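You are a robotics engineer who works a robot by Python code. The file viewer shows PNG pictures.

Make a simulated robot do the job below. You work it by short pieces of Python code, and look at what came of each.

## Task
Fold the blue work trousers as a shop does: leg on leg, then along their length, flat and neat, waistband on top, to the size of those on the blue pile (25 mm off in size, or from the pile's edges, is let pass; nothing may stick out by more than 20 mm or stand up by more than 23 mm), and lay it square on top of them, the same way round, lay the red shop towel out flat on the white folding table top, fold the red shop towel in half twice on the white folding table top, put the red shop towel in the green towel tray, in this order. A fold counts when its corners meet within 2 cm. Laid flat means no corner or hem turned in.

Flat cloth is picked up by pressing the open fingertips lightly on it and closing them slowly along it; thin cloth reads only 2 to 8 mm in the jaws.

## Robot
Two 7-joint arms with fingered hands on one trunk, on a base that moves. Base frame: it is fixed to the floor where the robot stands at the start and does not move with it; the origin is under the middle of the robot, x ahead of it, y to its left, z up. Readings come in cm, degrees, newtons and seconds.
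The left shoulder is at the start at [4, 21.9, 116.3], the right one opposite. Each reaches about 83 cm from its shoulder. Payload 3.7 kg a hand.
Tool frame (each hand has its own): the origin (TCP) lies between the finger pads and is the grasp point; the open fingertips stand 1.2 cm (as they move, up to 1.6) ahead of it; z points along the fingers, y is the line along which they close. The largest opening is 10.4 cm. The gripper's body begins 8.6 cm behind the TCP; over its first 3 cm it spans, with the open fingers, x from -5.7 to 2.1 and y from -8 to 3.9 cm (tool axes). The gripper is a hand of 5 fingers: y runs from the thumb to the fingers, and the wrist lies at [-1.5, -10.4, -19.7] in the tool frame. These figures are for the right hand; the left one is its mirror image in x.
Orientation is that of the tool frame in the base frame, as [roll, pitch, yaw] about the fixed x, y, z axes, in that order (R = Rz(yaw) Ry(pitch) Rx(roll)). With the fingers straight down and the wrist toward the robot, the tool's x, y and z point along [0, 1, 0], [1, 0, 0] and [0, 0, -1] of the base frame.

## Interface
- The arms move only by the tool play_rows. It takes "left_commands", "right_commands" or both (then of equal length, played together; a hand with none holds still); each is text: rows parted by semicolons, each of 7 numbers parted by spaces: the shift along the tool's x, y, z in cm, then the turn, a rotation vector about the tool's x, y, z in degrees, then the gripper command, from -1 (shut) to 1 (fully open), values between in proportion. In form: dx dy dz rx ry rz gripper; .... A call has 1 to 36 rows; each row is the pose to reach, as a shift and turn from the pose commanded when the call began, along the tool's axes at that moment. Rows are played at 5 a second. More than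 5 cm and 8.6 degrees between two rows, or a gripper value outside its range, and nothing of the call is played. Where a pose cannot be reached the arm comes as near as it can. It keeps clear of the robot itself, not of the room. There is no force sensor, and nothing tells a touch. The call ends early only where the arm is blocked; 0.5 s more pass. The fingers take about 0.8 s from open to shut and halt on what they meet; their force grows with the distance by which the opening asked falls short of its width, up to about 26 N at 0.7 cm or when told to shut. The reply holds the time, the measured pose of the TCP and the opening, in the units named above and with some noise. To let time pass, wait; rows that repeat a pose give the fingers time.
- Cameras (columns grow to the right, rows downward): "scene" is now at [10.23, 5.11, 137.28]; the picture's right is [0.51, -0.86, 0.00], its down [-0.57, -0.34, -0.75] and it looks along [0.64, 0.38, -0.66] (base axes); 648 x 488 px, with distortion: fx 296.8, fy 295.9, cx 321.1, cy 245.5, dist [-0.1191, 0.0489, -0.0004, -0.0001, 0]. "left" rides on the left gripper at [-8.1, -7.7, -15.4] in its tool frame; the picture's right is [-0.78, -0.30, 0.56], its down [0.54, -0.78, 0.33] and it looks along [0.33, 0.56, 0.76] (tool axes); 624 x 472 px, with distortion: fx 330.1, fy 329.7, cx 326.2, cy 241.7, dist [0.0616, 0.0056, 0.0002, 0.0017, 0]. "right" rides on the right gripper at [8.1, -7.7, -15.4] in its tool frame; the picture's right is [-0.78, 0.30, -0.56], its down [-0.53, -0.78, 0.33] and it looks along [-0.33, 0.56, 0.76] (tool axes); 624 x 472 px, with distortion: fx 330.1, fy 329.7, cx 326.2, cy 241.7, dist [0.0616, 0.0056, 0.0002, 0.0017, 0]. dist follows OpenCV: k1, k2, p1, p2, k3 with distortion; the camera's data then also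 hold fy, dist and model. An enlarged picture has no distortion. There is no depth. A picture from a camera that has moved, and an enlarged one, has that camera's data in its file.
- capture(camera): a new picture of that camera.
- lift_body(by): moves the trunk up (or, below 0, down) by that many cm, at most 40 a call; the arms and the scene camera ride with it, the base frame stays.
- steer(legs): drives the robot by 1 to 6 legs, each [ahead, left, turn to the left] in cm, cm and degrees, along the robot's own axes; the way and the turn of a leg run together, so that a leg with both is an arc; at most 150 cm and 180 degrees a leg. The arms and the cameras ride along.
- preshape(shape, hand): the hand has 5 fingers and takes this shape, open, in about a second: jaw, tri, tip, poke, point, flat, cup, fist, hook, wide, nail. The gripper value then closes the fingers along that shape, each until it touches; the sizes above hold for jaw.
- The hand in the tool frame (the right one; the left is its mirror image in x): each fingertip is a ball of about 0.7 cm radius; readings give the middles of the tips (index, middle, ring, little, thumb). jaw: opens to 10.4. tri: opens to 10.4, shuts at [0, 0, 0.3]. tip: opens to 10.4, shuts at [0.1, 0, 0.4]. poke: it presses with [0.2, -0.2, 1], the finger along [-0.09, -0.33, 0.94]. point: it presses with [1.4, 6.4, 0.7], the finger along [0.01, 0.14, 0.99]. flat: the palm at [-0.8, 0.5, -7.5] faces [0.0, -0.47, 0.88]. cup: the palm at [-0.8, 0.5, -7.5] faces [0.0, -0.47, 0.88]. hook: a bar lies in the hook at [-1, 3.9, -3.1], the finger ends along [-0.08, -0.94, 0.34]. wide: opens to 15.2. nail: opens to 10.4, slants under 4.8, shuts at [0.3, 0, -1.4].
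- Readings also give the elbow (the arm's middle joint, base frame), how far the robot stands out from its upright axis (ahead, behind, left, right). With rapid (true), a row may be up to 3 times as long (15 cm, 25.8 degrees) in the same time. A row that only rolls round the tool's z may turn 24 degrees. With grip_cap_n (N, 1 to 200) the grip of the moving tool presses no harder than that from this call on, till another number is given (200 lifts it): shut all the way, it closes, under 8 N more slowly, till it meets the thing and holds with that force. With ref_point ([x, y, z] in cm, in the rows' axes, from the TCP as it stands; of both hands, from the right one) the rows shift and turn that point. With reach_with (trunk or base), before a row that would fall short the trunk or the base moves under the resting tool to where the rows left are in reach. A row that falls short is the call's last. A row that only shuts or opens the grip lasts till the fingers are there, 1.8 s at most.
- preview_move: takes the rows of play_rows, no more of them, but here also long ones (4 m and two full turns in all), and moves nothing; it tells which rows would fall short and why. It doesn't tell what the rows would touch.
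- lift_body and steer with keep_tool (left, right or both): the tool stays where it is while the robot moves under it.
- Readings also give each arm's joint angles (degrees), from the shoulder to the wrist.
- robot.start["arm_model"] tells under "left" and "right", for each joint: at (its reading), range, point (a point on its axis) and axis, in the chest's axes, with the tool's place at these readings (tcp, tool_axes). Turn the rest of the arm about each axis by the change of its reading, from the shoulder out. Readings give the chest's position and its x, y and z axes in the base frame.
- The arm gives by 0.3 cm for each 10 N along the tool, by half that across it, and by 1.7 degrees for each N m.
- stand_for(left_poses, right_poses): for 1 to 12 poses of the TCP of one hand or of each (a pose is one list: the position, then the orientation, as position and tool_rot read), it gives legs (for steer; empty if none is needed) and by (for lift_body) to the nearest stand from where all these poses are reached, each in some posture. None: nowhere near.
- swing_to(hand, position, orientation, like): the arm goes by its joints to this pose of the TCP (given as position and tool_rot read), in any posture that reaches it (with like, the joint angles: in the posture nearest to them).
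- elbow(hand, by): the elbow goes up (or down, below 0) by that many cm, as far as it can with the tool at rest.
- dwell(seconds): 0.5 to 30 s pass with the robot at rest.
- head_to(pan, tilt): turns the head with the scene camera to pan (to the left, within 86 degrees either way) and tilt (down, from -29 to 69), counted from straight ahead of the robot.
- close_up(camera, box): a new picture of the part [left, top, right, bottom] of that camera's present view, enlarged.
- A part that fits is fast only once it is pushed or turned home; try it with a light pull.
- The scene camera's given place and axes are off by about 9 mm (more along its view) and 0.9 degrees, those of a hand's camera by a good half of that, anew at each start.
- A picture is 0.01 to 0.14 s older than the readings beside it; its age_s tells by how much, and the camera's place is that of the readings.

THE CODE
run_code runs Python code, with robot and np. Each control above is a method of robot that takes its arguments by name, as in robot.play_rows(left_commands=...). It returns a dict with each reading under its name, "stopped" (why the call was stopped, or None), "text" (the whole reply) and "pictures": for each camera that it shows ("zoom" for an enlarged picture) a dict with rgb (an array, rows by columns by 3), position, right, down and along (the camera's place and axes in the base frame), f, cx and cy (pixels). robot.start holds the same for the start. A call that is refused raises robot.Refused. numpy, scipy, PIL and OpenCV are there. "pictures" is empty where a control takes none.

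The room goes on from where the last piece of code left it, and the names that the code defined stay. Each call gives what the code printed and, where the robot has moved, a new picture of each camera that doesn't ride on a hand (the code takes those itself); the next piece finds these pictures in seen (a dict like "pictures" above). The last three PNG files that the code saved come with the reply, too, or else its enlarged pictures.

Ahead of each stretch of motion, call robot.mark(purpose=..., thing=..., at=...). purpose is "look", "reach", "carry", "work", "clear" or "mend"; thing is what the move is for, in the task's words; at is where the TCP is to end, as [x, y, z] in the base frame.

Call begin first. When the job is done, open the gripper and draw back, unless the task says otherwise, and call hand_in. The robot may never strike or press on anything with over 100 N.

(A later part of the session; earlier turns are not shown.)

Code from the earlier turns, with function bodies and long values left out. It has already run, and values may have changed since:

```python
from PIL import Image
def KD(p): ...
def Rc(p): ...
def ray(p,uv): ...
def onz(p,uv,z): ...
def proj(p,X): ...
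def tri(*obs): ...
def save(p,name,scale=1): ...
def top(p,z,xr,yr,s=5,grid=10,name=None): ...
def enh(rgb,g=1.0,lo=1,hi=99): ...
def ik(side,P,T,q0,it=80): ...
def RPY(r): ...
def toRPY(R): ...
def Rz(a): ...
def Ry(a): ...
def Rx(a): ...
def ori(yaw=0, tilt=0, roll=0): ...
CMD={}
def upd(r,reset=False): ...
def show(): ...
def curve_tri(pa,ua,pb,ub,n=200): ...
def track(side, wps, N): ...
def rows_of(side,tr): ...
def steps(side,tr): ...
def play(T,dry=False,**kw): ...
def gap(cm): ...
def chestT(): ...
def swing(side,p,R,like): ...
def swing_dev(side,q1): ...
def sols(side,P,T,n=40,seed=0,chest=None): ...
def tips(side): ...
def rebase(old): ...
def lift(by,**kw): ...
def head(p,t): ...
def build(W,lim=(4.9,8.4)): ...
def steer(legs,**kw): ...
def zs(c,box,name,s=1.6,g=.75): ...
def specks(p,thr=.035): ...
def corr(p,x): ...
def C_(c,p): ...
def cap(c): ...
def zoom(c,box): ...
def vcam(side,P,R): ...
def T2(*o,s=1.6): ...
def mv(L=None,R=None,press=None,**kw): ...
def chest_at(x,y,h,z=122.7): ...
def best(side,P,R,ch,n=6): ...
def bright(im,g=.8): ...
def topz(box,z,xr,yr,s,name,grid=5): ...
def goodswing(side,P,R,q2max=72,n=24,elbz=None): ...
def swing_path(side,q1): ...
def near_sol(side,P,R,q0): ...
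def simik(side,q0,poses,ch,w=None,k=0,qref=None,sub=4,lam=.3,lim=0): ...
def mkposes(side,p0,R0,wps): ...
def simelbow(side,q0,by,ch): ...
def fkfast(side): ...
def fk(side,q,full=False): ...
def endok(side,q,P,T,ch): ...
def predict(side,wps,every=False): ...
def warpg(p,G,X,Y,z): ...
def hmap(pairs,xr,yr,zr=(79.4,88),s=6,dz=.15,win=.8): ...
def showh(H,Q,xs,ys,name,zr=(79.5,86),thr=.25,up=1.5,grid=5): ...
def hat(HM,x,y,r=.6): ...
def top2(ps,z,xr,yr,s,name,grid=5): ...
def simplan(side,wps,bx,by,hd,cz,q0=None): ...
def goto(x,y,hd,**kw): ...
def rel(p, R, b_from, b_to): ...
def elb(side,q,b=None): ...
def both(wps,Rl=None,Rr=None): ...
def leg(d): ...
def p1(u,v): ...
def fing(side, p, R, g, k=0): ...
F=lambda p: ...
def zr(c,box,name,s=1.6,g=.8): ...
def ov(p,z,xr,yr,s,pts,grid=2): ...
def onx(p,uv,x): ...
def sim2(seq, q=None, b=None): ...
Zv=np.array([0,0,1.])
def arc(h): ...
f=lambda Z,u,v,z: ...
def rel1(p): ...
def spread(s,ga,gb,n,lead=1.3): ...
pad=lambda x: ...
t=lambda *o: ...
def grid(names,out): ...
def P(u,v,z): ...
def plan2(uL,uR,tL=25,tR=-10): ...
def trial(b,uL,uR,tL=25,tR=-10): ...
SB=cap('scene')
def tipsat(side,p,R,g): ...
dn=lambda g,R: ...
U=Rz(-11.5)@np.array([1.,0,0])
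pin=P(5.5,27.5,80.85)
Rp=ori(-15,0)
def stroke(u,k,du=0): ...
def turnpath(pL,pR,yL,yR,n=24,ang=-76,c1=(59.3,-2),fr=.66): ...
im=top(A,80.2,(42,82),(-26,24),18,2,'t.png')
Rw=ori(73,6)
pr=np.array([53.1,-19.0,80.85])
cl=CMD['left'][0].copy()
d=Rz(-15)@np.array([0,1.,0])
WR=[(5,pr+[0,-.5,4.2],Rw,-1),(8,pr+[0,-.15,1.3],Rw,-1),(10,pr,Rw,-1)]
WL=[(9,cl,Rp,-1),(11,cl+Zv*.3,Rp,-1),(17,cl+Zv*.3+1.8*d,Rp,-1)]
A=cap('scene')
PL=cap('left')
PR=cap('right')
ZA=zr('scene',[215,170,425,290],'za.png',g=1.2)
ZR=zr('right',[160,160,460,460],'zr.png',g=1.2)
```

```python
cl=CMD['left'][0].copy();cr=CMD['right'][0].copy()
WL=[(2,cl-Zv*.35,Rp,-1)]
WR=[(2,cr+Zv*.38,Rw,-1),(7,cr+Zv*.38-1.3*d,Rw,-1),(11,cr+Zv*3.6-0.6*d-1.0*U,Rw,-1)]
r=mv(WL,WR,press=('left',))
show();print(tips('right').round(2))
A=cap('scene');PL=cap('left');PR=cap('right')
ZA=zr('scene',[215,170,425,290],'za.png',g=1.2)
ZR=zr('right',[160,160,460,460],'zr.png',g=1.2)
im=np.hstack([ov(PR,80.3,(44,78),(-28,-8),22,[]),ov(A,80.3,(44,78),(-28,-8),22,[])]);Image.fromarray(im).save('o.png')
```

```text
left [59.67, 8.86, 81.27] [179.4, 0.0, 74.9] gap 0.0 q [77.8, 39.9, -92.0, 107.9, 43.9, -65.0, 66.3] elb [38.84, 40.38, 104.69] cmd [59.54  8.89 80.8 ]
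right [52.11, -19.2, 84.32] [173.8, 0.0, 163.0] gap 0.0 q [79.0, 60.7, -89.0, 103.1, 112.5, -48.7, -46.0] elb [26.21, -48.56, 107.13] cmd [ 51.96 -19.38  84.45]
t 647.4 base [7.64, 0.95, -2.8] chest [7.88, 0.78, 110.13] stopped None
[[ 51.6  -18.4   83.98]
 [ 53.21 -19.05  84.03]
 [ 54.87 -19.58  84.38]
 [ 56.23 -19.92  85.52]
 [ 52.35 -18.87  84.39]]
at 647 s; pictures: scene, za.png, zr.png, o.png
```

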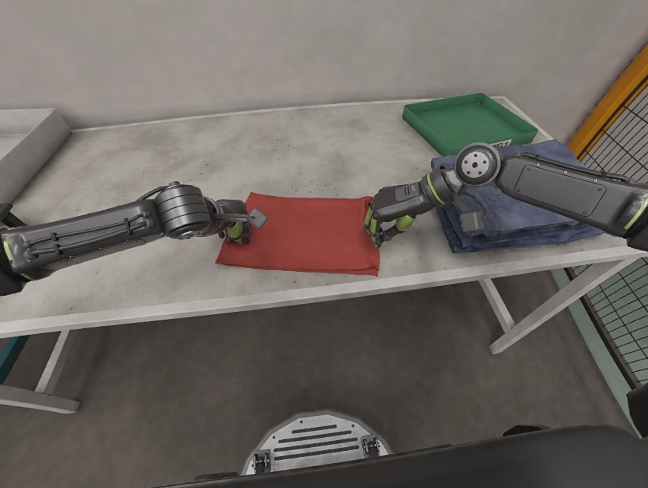

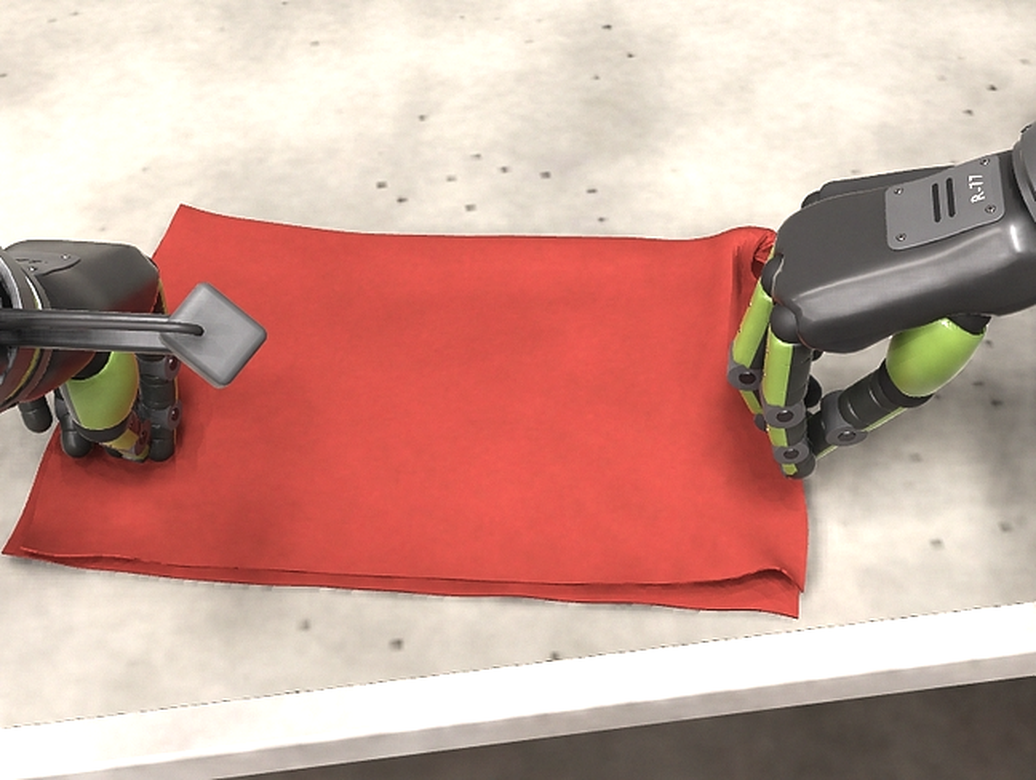

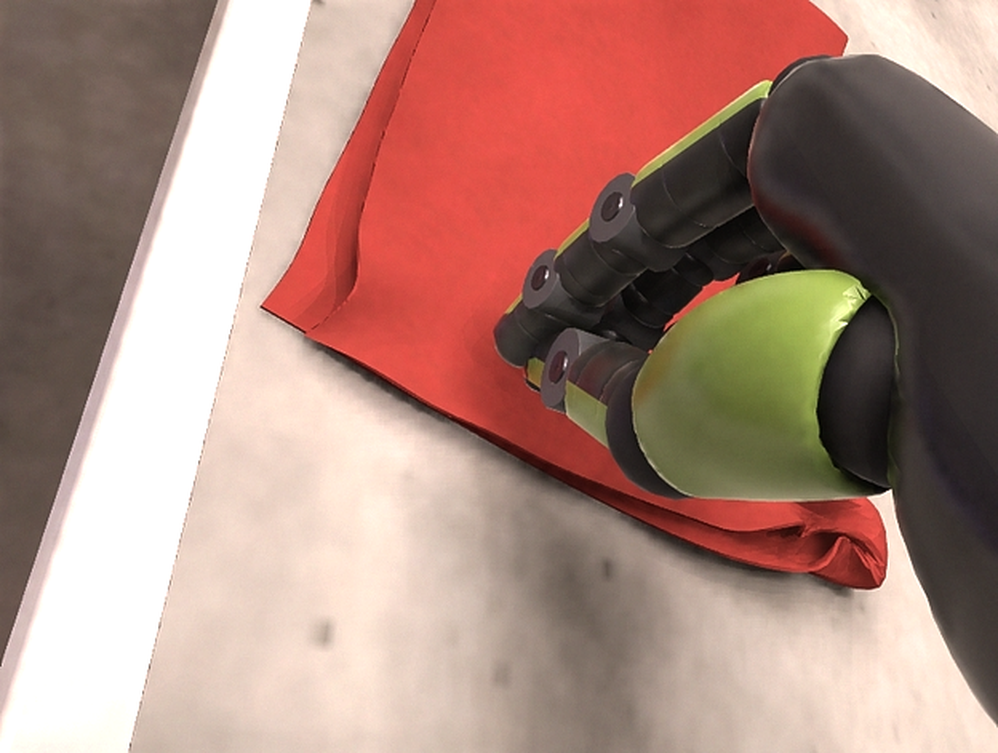

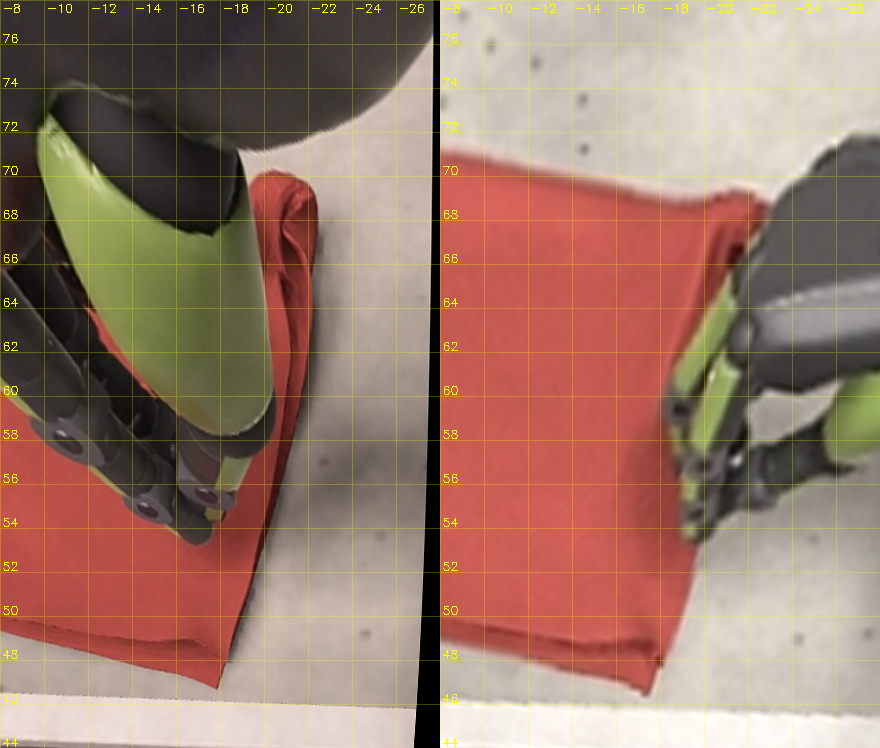

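```python
ZR=zr('right',[335,335,455,425],'zr.png',g=1.0)
ZA=zr('scene',[352,186,392,216],'za.png',1.2,g=1.0)
im=top(A,80.2,(42,82),(-26,24),18,2,'t.png')
```

```text
at 647 s; pictures: zr.png, za.png, t.png
```

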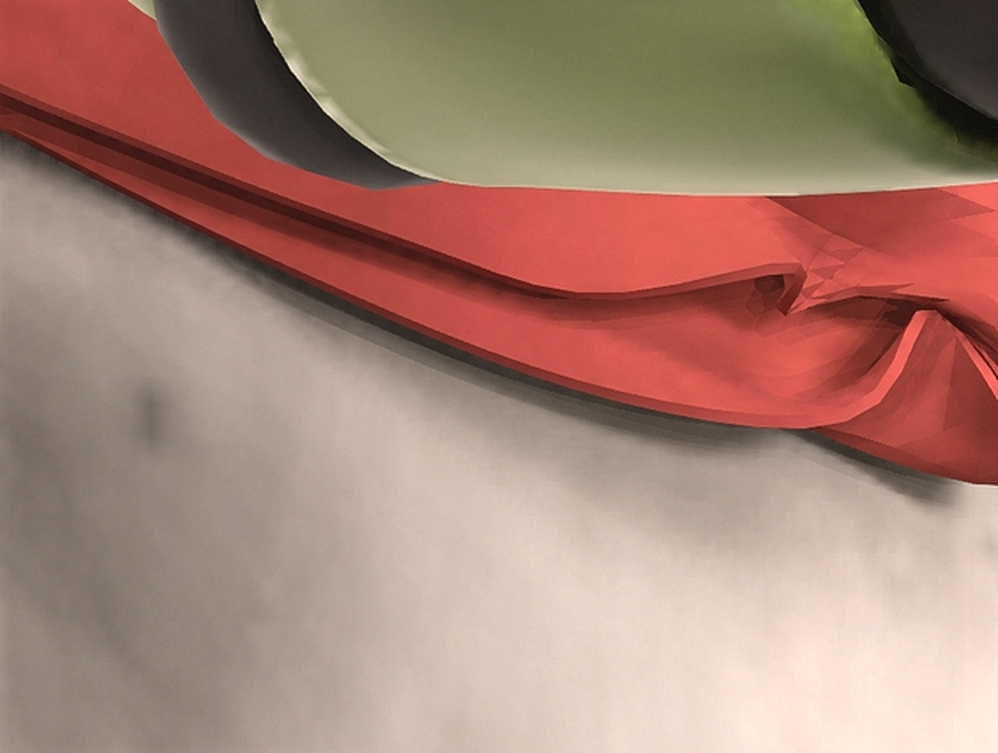

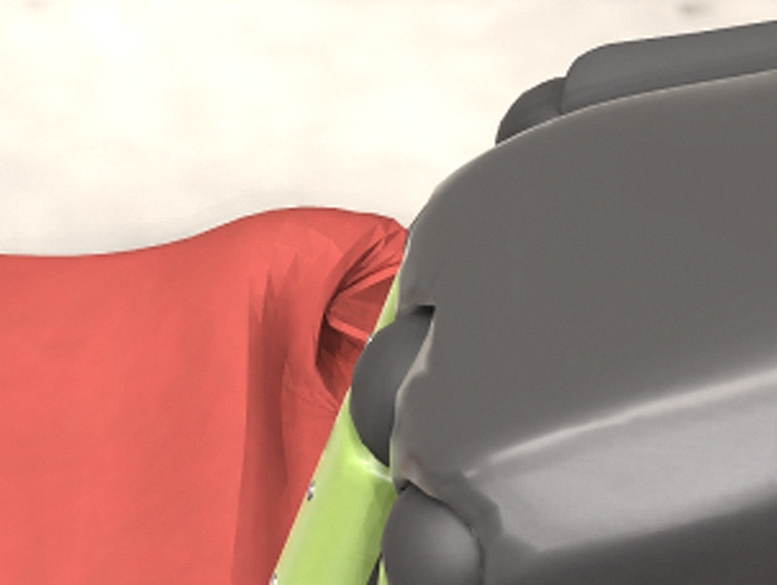

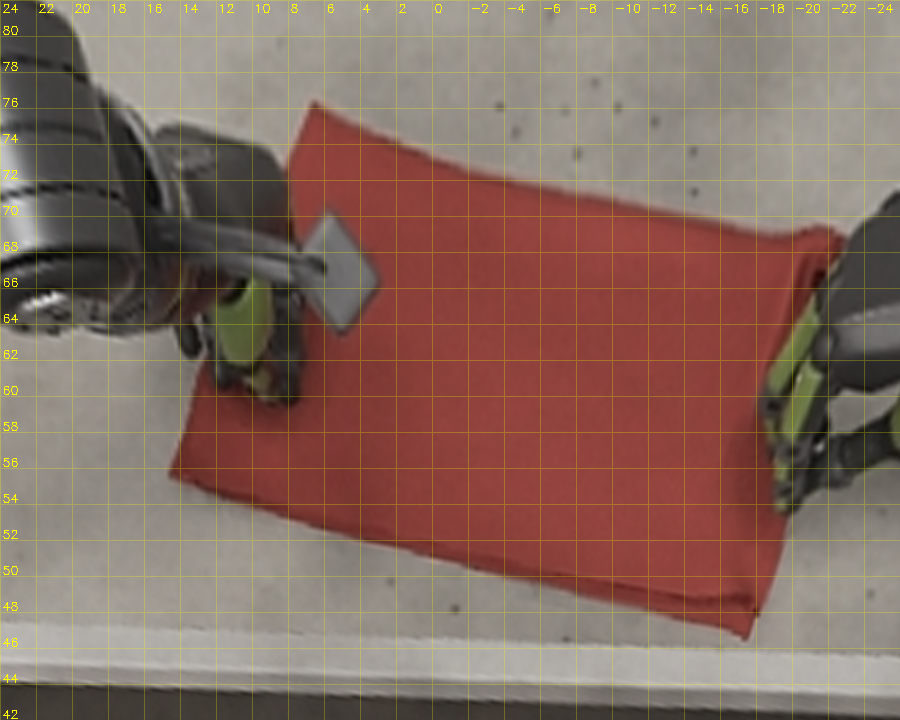

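```python
for uv,z in(((700,420),80.5),((925,312),81.8),((795,270),81.8),((990,480),80.4)): print(onz(ZR,(uv[0]/1.6,uv[1]/1.6),z).round(1))
pl=np.array([69.6,4.2,80.85]);Rp2=ori(-30,0)
cl=CMD['left'][0].copy()
pr=np.array([65.6,-22.3,81.15]);d=Rz(-13)@np.array([0,1.,0])
robot.mark(purpose='mend',thing='far right corner of the red shop towel',at=list(pr-3*d))
WL=[(2,cl+Zv*2.2,Rp,-1),(7,pl+Zv*2.5,Rp2,-1),(10,pl,Rp2,-1)]
WR=[(7,pr+1.0*d+Zv*3.4,Rw,-1),(9,pr+.7*d+Zv*1.6,Rw,-1),(12,pr,Rw,-1),(19,pr-3.0*d,Rw,-1)]
q=sim2([('arm',WL,WR)])
r=mv(WL,WR,press=True)
show();print(tips('left').round(2),tips('right').round(2))
A=cap('scene');PL=cap('left');PR=cap('right')
ZA=zr('scene',[215,170,425,290],'za.png',g=1.2)
ZR=zr('right',[170,170,410,410],'zr.png',g=1.1)
im=top(A,80.2,(42,82),(-26,24),18,2,'t.png')
```

```text
[ 63.6 -22.2  80.5]
[ 65.5 -21.3  81.8]
[ 63.6 -21.1  81.8]
[ 68.1 -22.4  80.4]
left 0.0 35 [ 79  26 -91  76  64 -49  31] q2max 40.0 elb [ 42.3  33.  104.7]
right 0.0 40 [ 76  42 -83  58 124 -64 -73] q2max 60.0 elb [ 34.  -42.3 104.3]
left [69.75, 4.36, 81.18] [179.7, 0.0, 60.1] gap 0.0 q [79.3, 25.8, -90.3, 76.1, 63.0, -49.5, 31.8] elb [42.33, 33.15, 105.15] cmd [69.6   4.2  80.85]
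right [64.77, -25.4, 81.27] [174.2, -0.1, 163.0] gap 0.0 q [75.1, 41.8, -82.3, 57.7, 122.8, -64.2, -72.7] elb [33.65, -41.89, 104.53] cmd [ 64.93 -25.22  81.15]
t 651.4 base [7.64, 0.95, -2.8] chest [8.11, 0.9, 110.42] stopped None
[[69.76  3.55 80.82]
 [70.79  5.03 80.84]
 [71.23  6.68 81.06]
 [72.11  7.88 82.46]
 [70.19  4.28 81.13]] [[ 64.26 -24.6   80.92]
 [ 65.87 -25.25  80.97]
 [ 67.47 -26.22  81.26]
 [ 68.85 -26.54  82.5 ]
 [ 65.01 -25.07  81.34]]
at 651 s; pictures: scene, za.png, zr.png, t.png
```

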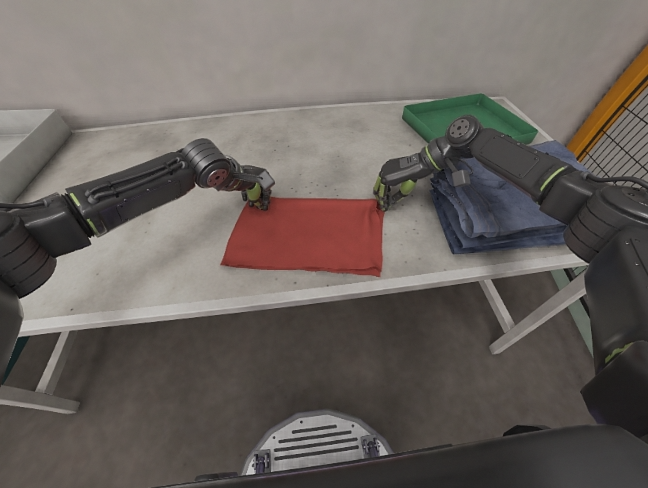

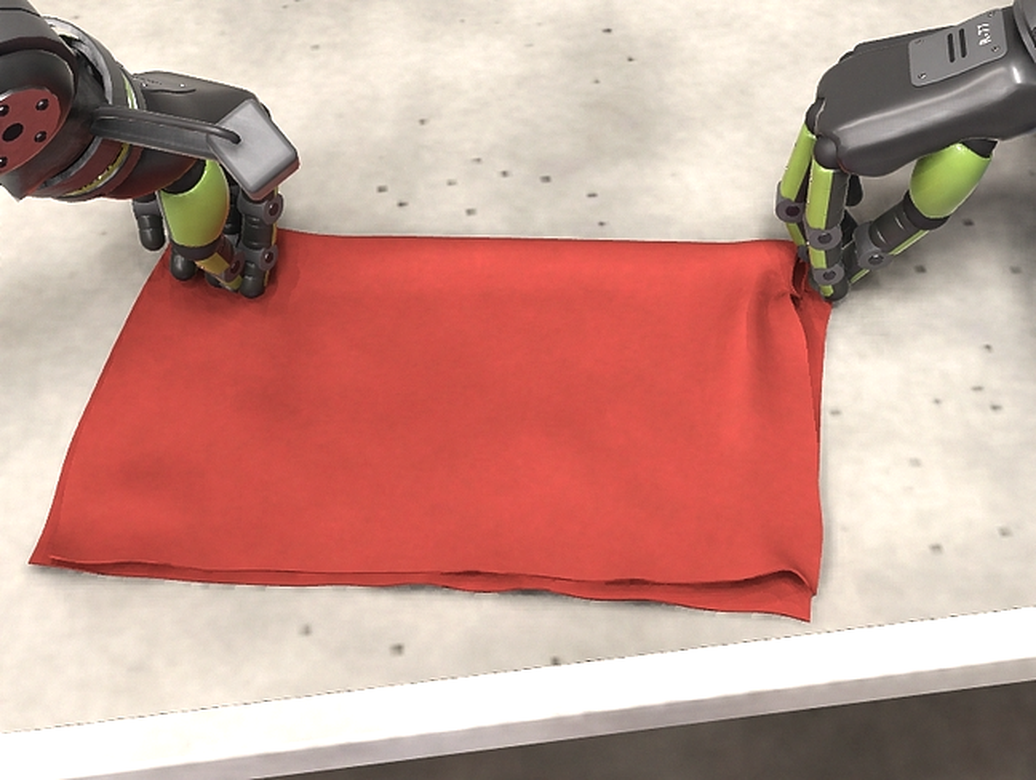

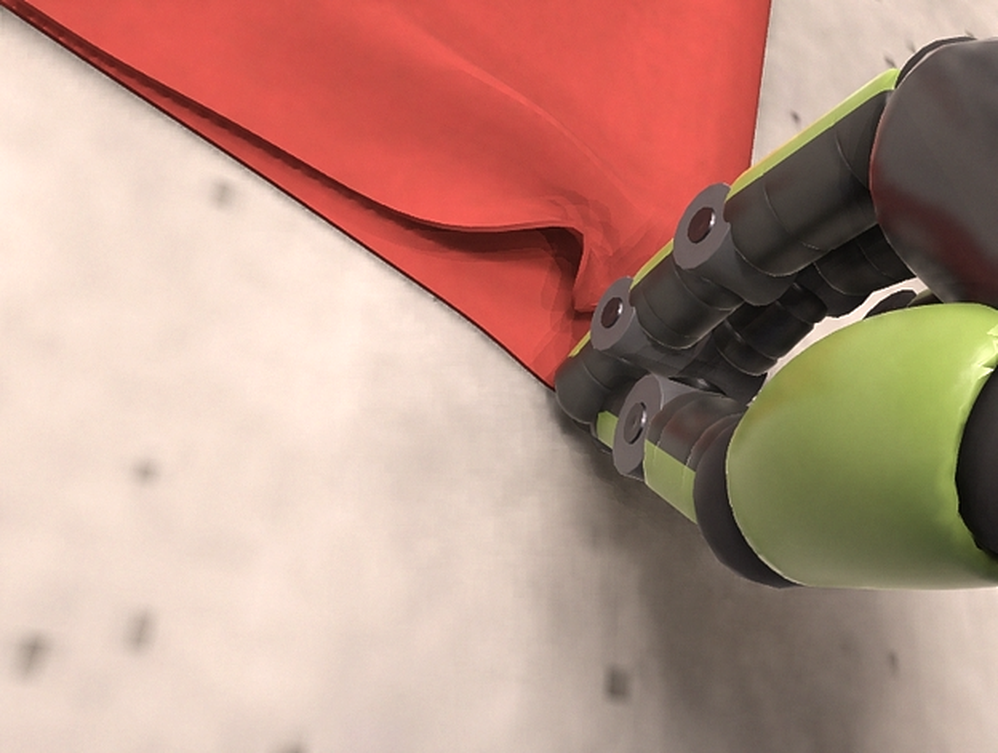

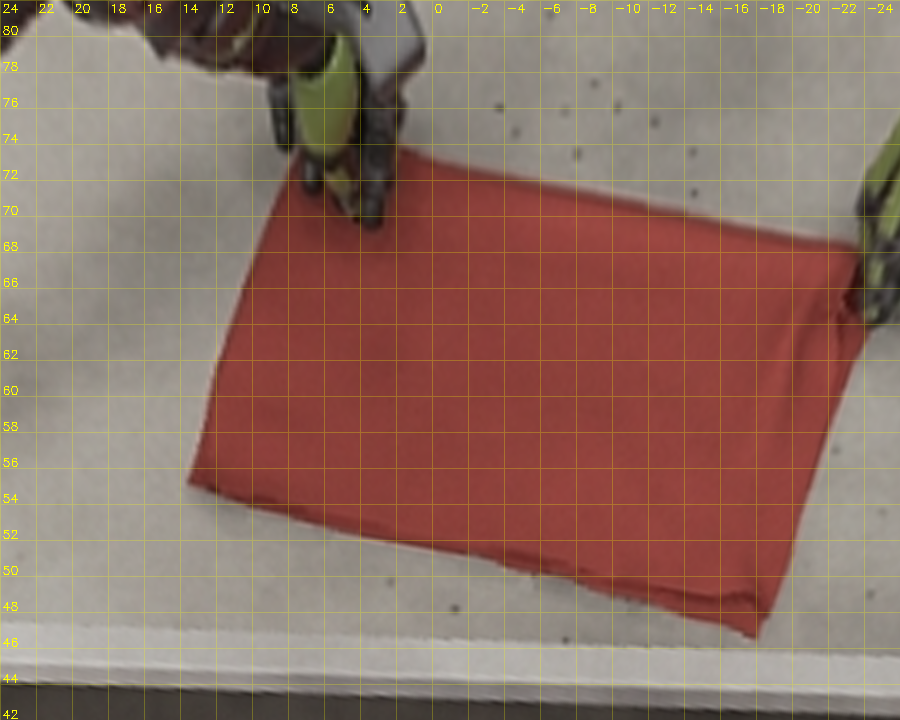

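```python
for uv,z in(((583,235),81.6),((578,312),80.7),((430,228),80.7),((480,80),81.4),((590,170),81.6),((550,385),80.1),((300,232),80.1)): print(onz(ZR,(uv[0]/1.6,uv[1]/1.6),z).round(1))
print(T2((ZA,793,292),(ZR,583,235)))
print(onz(PL,(0,0),80))
im=np.hstack([ov(PL,80.4,(52,82),(-4,18),22,tips('left')),ov(PR,80.4,(46,76),(-30,-8),22,tips('right'))]);Image.fromarray(im).save('o.png')
C0=np.array([61.3,-5.8,0])
def turn2(pL,pR,yL,yR,ang,c1,n=32,fL=1.,fR=1.,rl=0):
    WL=[];WR=[]
    for k in range(2,n+1,2):
        f=k/n;a=ang*f;c=C0+(np.r_[c1,0]-C0)*f**3
        WL.append((k,c+Rz(a)@(pL-C0),ori(yL+a*fL,0,-rl),-1));WR.append((k,c+Rz(a)@(pR-C0),ori(yR+a*fR,0,rl),-1))
    return WL,WR
pL2=np.array([69.3,1.8,81.]);pR2=np.array([51.0,-15.2,81.])
for yL,yR,fr in((-75,-20,1),(-70,-15,.9),(-60,-10,.8)):
    TLp,TRp=turn2(pL2,pR2,yL,yR,106,(59,-4),fL=fr,fR=fr)
    print(yL,yR,fr,TLp[-1][1],TRp[-1][1])
    sim2([('arm',[(8,pL2,ori(yL),-1)],[(14,pR2,ori(yR),-1)]),('arm',TLp,TRp)])
```

```text
[ 63.5 -22.2  81.6]
[ 64.  -23.3  80.7]
[ 60.8 -22.6  80.7]
[ 61.2 -19.5  81.4]
[ 63.6 -20.7  81.6]
[ 63.8 -24.6  80.1]
[ 58.7 -23.1  80.1]
(array([ 63.5, -22.2,  81.6]), [0.06, 0.06])
[1112.02  -48.84   80.  ]
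-75 -20 1 [49.49  1.6  81.  ] [ 70.87 -11.31  81.  ]
left 0.0 39 [ 76  16 -79  51 102 -59 -47] q2max 26.0 elb [ 43.4  27.7 103.5]
right 0.0 21 [ 76  40 -95 123  37 -93 103] q2max 56.0 elb [ 34.6 -41.5 104.1]
left 0.7 0 [  68   14  -87  111   37 -115  120] q2max 36.0 elb [42.2 26.7 99. ]
right 0.5 2 [ 81  -1 -81   4 118 -80 -91] q2max 51.0 elb [ 42.2 -20.4 105.8]
-70 -15 0.9 [49.49  1.6  81.  ] [ 70.87 -11.31  81.  ]
left 0.0 41 [ 76  18 -81  55  99 -55 -39] q2max 26.0 elb [ 43.2  28.8 103.5]
right 0.0 20 [ 77  42 -96 124  37 -89  98] q2max 56.0 elb [ 34.  -42.3 104.6]
left 0.0 1 [  68   16  -87  113   36 -114  116] q2max 36.0 elb [42.1 27.8 99.1]
right 0.0 20 [ 79   8 -82  23 117 -72 -77] q2max 52.0 elb [ 41.8 -25.4 104.7]
-60 -10 0.8 [49.49  1.6  81.  ] [ 70.87 -11.31  81.  ]
left 0.0 44 [ 76  21 -84  62  91 -50 -22] q2max 26.0 elb [ 42.8  30.4 103.5]
right 0.0 19 [ 77  44 -96 125  36 -84  94] q2max 56.0 elb [ 33.3 -43.1 104.8]
left 0.0 2 [  68   16  -88  113   36 -113  116] q2max 35.0 elb [42.1 27.8 99. ]
right 0.0 20 [ 79  14 -83  33 115 -66 -67] q2max 52.0 elb [ 41.2 -28.7 104.7]
at 651 s; pictures: o.png
```

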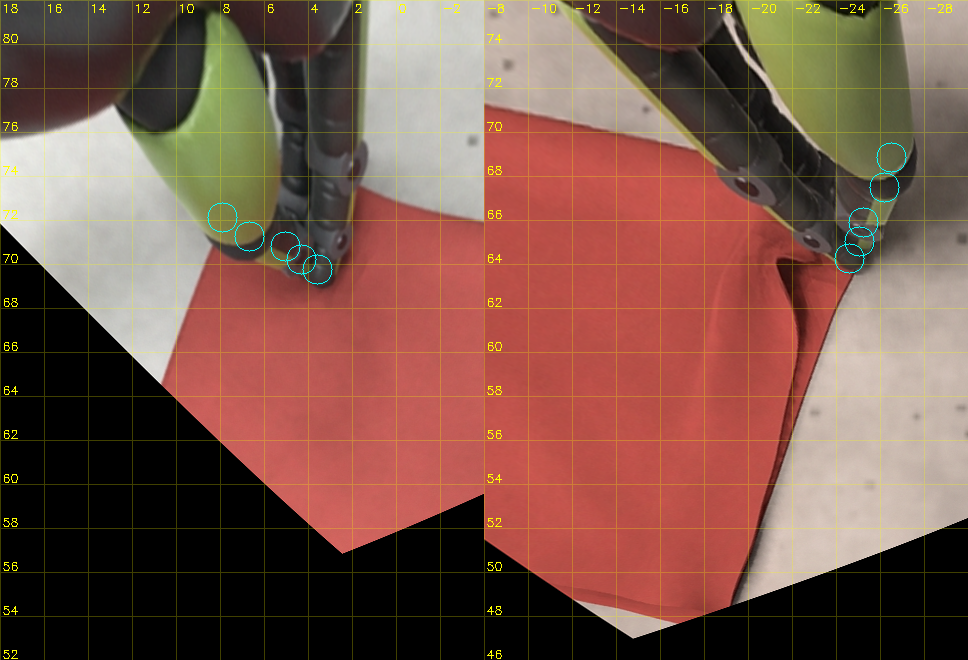

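```python
def idx(side,p,R):
    sx=1 if side=='right' else -1
    return np.array(p,float)-R@np.array([.7*sx,.45,.38])
cl=CMD['left'][0].copy();cr=CMD['right'][0].copy();d=Rz(-15)@np.array([0,1.,0])
pr=np.array([61.9,-22.3,81.2])
iL=np.array([68.6,1.8,80.7]);iR=np.array([51.0,-14.6,80.7])
RL0=ori(-72,0,10);RR0=ori(-12,0,-10)
dg=(iR-iL)/np.linalg.norm(iR-iL)
WL=[(14,cl,Rp2,-1),(16,cl+Zv*2.0,Rp2,-1),(24,idx('left',iL+Zv*2.2,RL0),RL0,-1),(27,idx('left',iL,RL0),RL0,-1)]
WR=[(2,cr+Zv*2.4,Rw,-1),(5,pr+.5*d+Zv*2.2,Rw,-1),(8,pr,Rw,-1),(12,pr-1.4*d,Rw,-1),(15,pr-1.0*d+Zv*3.5-U*1.5,ori(66,4),-1),(27,idx('right',iR+Zv*2.4,RR0),RR0,-1),(30,idx('right',iR,RR0),RR0,-1),(31,idx('right',iR,RR0),RR0,-1),(36,idx('right',iR+1.3*dg,RR0),RR0,-1)]
def turn3(iL,iR,C0,ang,c1,yL=(-72,10),yR=(-12,68),n=32):
    WL=[];WR=[]
    for k in range(2,n+1,2):
        f=k/n;a=ang*f;c=C0+(np.r_[c1,0]-C0)*np.array([f**3,f,1])
        Ra=ori(yL[0]+(yL[1]-yL[0])*f,0,10);Rb=ori(yR[0]+(yR[1]-yR[0])*f,0,-10)
        WL.append((k,idx('left',c+Rz(a)@(iL-C0),Ra),Ra,-1));WR.append((k,idx('right',c+Rz(a)@(iR-C0),Rb),Rb,-1))
    return WL,WR
for yc in(0,3):
    TLp,TRp=turn3(iL,iR+1.3*dg,C0,106,(59,yc));print(TLp[-1][1],TRp[-1][1])
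    sim2([('arm',WL,WR),('arm',TLp,TRp)])
```

```text
[49.13  5.46 81.2 ] [71.82 -8.8  81.2 ]
left 0.0 46 [ 77  23 -86  67  90 -47 -33] q2max 26.0 elb [ 42.7  31.5 104. ]
right 0.0 17 [ 80  38 -99 125  39 -96  95] q2max 58.0 elb [ 35.6 -40.6 105.6]
left 0.0 3 [  69   22  -88  118   35 -112   97] q2max 38.0 elb [41.6 31.  99.9]
right 0.0 19 [ 81  19 -91  54 104 -47 -48] q2max 47.0 elb [ 40.6 -31.3 105.6]
[49.13  8.46 81.2 ] [71.82 -5.8  81.2 ]
left 0.0 46 [ 77  23 -86  67  90 -47 -33] q2max 26.0 elb [ 42.7  31.5 104. ]
right 0.0 17 [ 80  38 -99 125  39 -96  95] q2max 58.0 elb [ 35.6 -40.6 105.6]
left 0.0 5 [  68   28  -88  122   35 -110   96] q2max 41.0 elb [40.4 34.2 99.8]
right 0.0 19 [ 81  16 -91  52 102 -47 -45] q2max 46.0 elb [ 41.1 -29.7 105.6]
at 651 s; pictures: none, as the robot has not moved
```

```python
robot.mark(purpose='mend',thing='red shop towel, squaring it',at=list(iR+1.3*dg))
r=mv(WL,WR,press=True)
show();print(tips('left').round(2),tips('right').round(2))
A=cap('scene');PL=cap('left');PR=cap('right')
ZA=zr('scene',[215,170,425,290],'za.png',g=1.2)
Image.fromarray(np.hstack([PL['rgb'],PR['rgb']])).save('h.png')
im=top(A,80.2,(42,82),(-28,22),18,2,'t.png')
```

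```text
left [69.07, 2.47, 81.41] [179.6, -10.1, 18.3] gap 0.0 q [78.0, 23.7, -86.5, 68.2, 89.6, -47.1, -31.7] elb [42.72, 32.07, 104.34] cmd [69.05  2.42 81.2 ]
right [49.61, -15.97, 81.39] [179.8, 10.0, 78.0] gap 0.0 q [81.2, 38.1, -100.0, 125.3, 39.6, -95.9, 95.3] elb [35.31, -40.37, 106.12] cmd [ 49.48 -16.    81.2 ]
t 659.9 base [7.64, 0.96, -2.8] chest [7.86, 0.89, 110.32] stopped None
[[68.6   1.88 80.94]
 [70.33  2.29 81.27]
 [71.7   3.2  81.78]
 [72.9   3.43 83.41]
 [69.35  2.12 81.39]] [[ 50.29 -15.52  80.88]
 [ 49.81 -17.09  81.23]
 [ 49.03 -18.69  81.87]
 [ 49.03 -19.9   83.3 ]
 [ 49.97 -16.17  81.44]]
at 660 s; pictures: scene, za.png, h.png, t.png
```

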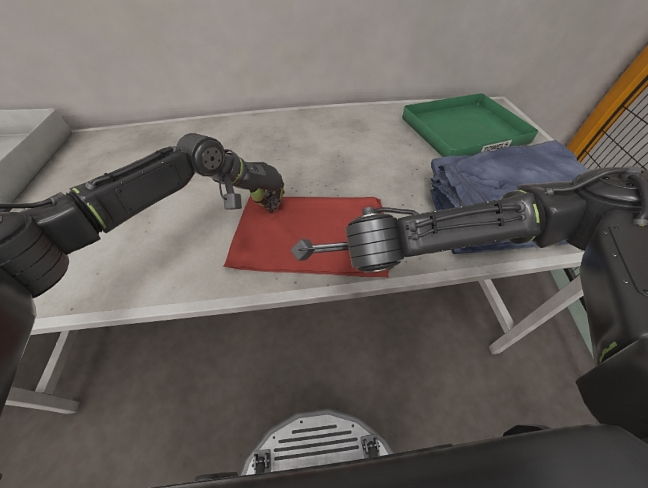

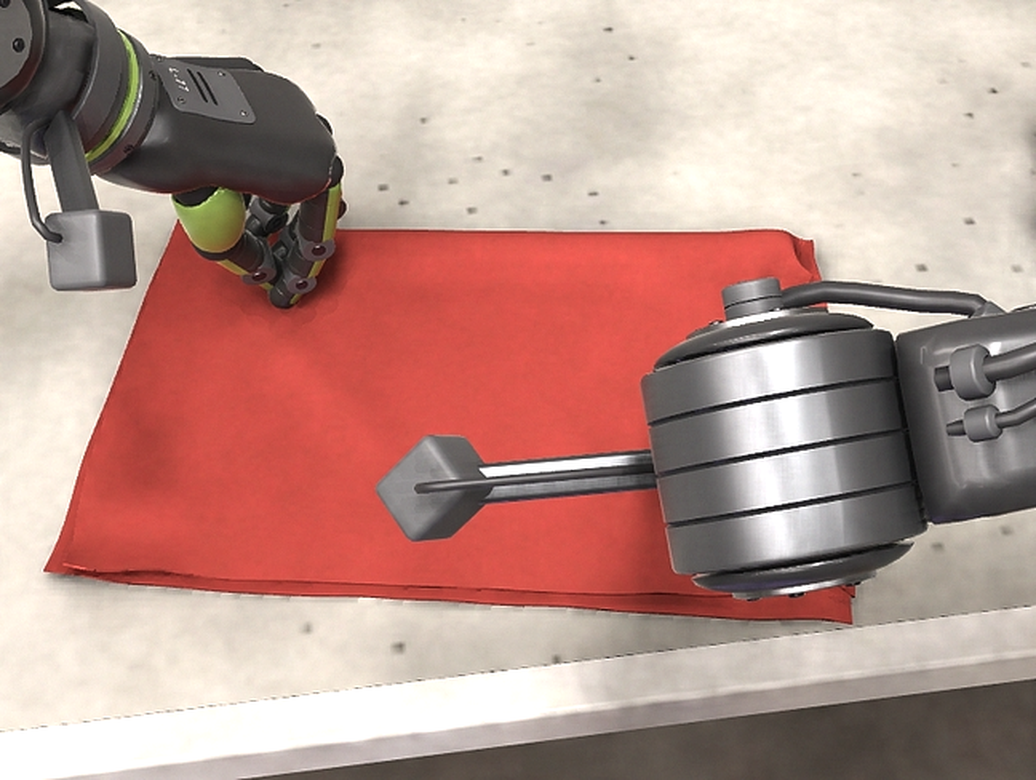

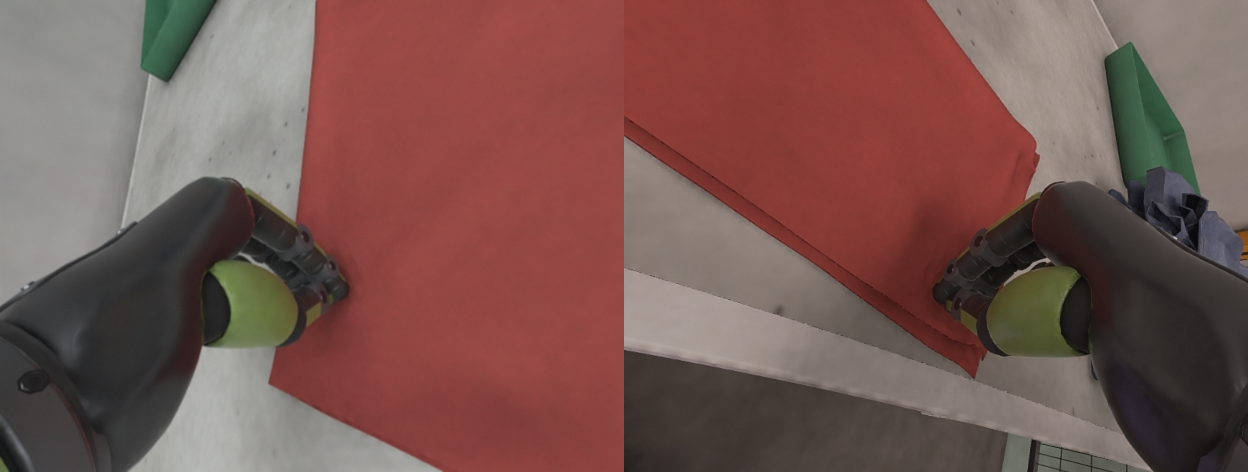

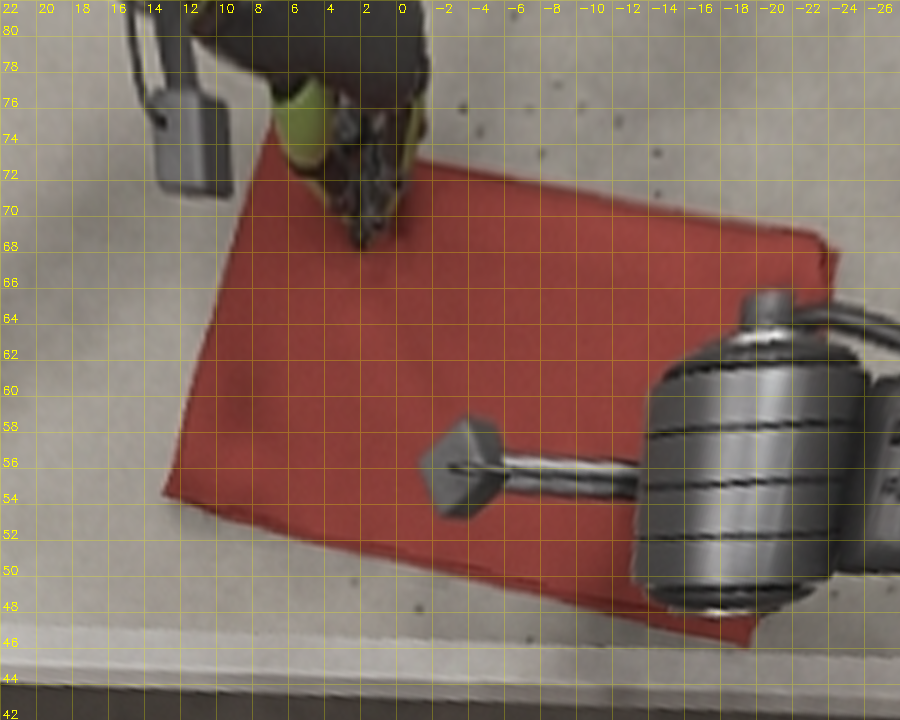

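```python
print(PR['position'],A['position'])
im=np.vstack([top(PR,79.9,(38,52),(-26,14),24,2),top(A,79.9,(38,52),(-26,14),24,2),top(SB,79.9,(38,52),(-26,14),24,2)]);Image.fromarray(im).save('o.png')
im=top(PL,80.3,(52,82),(-14,18),24,2,'t.png')
```

```text
[43.83 -3.54 95.04] [ 17.64  -1.55 130.18]
at 660 s; pictures: o.png, t.png
```

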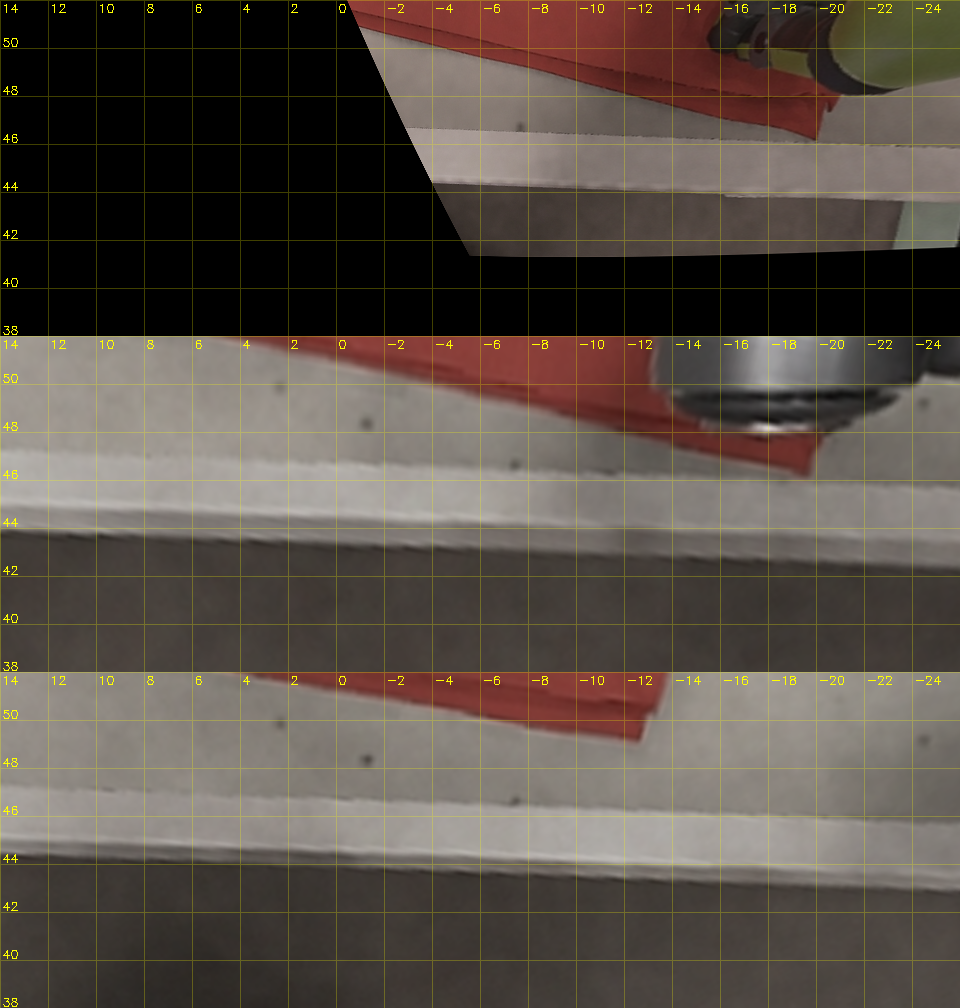

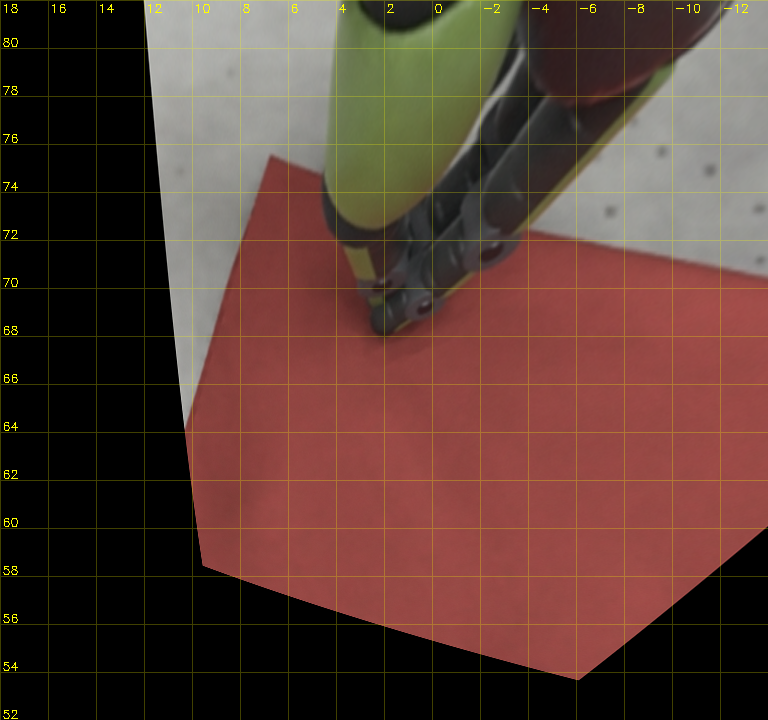

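```python
C0=np.array([61.0,-6.2,0]);iL1=np.array([68.6,1.85,80.7]);iR1=iR+1.3*dg
TLp,TRp=turn3(iL1,iR1,C0,103,(57.9,2.5),yL=(-72,2),yR=(-12,68),n=28)
print(TLp[-1][1],TRp[-1][1]);sim2([('arm',TLp,TRp)])
robot.mark(purpose='work',thing='red shop towel, turning it for the second fold',at=list(TLp[-1][1]))
r=mv(TLp[:7],TRp[:7],press=True)
show();print(tips('left').round(2)[0],tips('right').round(2)[0])
A=cap('scene');PL=cap('left');PR=cap('right')
ZA=zr('scene',[205,160,435,320],'za.png',g=1.2)
Image.fromarray(np.hstack([PL['rgb'],PR['rgb']])).save('h.png')
```

```text
[47.88  8.7  81.2 ] [69.82 -6.73 81.2 ]
left 0.0 9 [  69   31  -90  127   33 -106   91] q2max 43.0 elb [ 40.   35.7 100.4]
right 0.0 19 [ 82  21 -95  62 101 -44 -40] q2max 46.0 elb [ 40.3 -32.4 106. ]
left [59.05, 9.98, 81.35] [179.7, -9.7, 55.2] gap 0.0 q [76.3, 42.7, -90.4, 109.9, 45.0, -60.9, 42.7] elb [37.81, 41.58, 104.56] cmd [59.03  9.88 81.2 ]
right [61.03, -17.05, 81.41] [179.8, 10.1, 117.9] gap 0.0 q [86.4, 44.1, -102.3, 103.4, 51.1, -50.8, 41.4] elb [33.81, -43.23, 108.28] cmd [ 60.96 -16.96  81.2 ]
t 663.2 base [7.64, 0.96, -2.8] chest [7.84, 0.88, 110.28] stopped None
[59.03  9.23 80.88] [ 61.26 -16.27  80.9 ]
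at 663 s; pictures: scene, za.png, h.png
```

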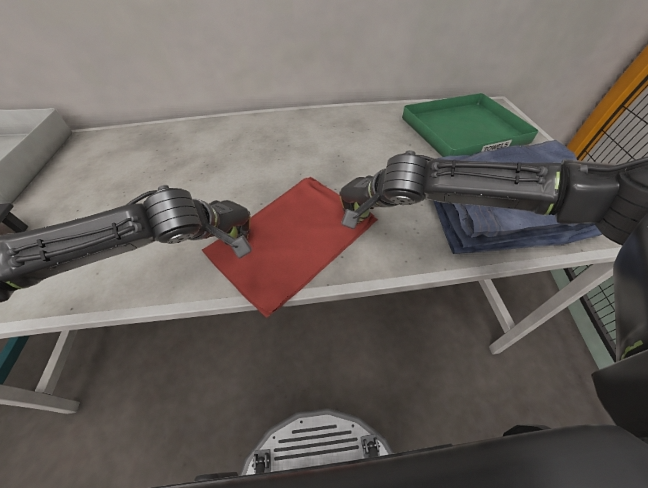

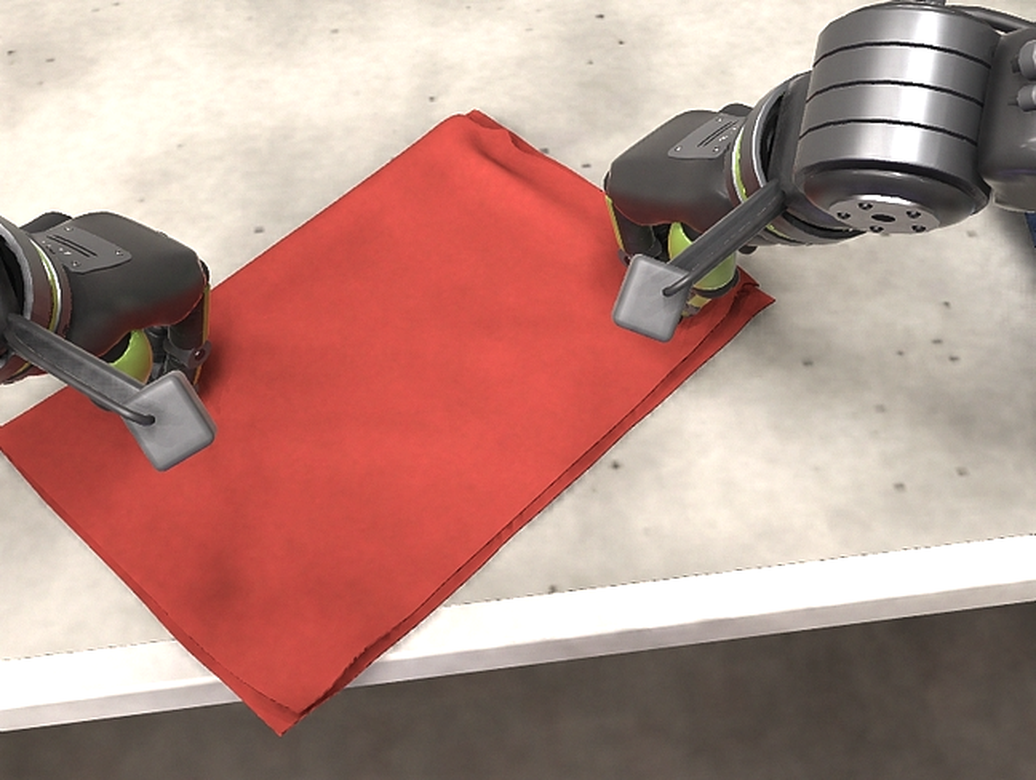

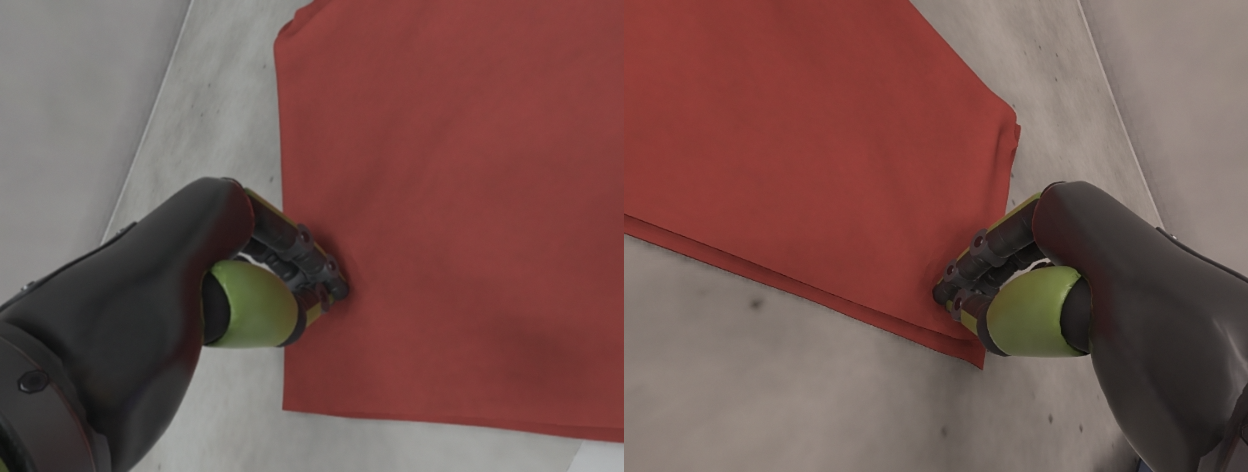

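```python
sh=lambda W:[(w[0]-14,)+w[1:] for w in W]
r=mv(sh(TLp[7:]),sh(TRp[7:]),press=True)
show();print(tips('left').round(2)[0],tips('right').round(2)[0])
A=cap('scene');PL=cap('left');PR=cap('right')
ZA=zr('scene',[205,160,435,330],'za.png',g=1.2)
Image.fromarray(np.hstack([PL['rgb'],PR['rgb']])).save('h.png')
im=np.hstack([top(A,80.2,(36,80),(-16,20),14,2),top(PL,80.2,(36,80),(-16,20),14,2)]);Image.fromarray(im).save('t.png')
```

```text
left [47.96, 8.78, 81.48] [179.6, -9.9, 92.2] gap 0.0 q [68.9, 30.6, -89.7, 127.3, 32.5, -106.7, 91.5] elb [40.08, 35.6, 100.38] cmd [47.88  8.7  81.2 ]
right [69.95, -6.8, 81.39] [-179.9, 9.9, 158.0] gap 0.0 q [81.4, 20.7, -92.9, 61.4, 100.3, -45.0, -40.1] elb [40.26, -32.05, 106.16] cmd [69.82 -6.73 81.2 ]
t 666.5 base [7.64, 0.96, -2.8] chest [8.01, 1.0, 110.64] stopped None
[48.4   8.17 81.01] [69.56 -6.19 80.94]
at 667 s; pictures: scene, za.png, h.png, t.png
```

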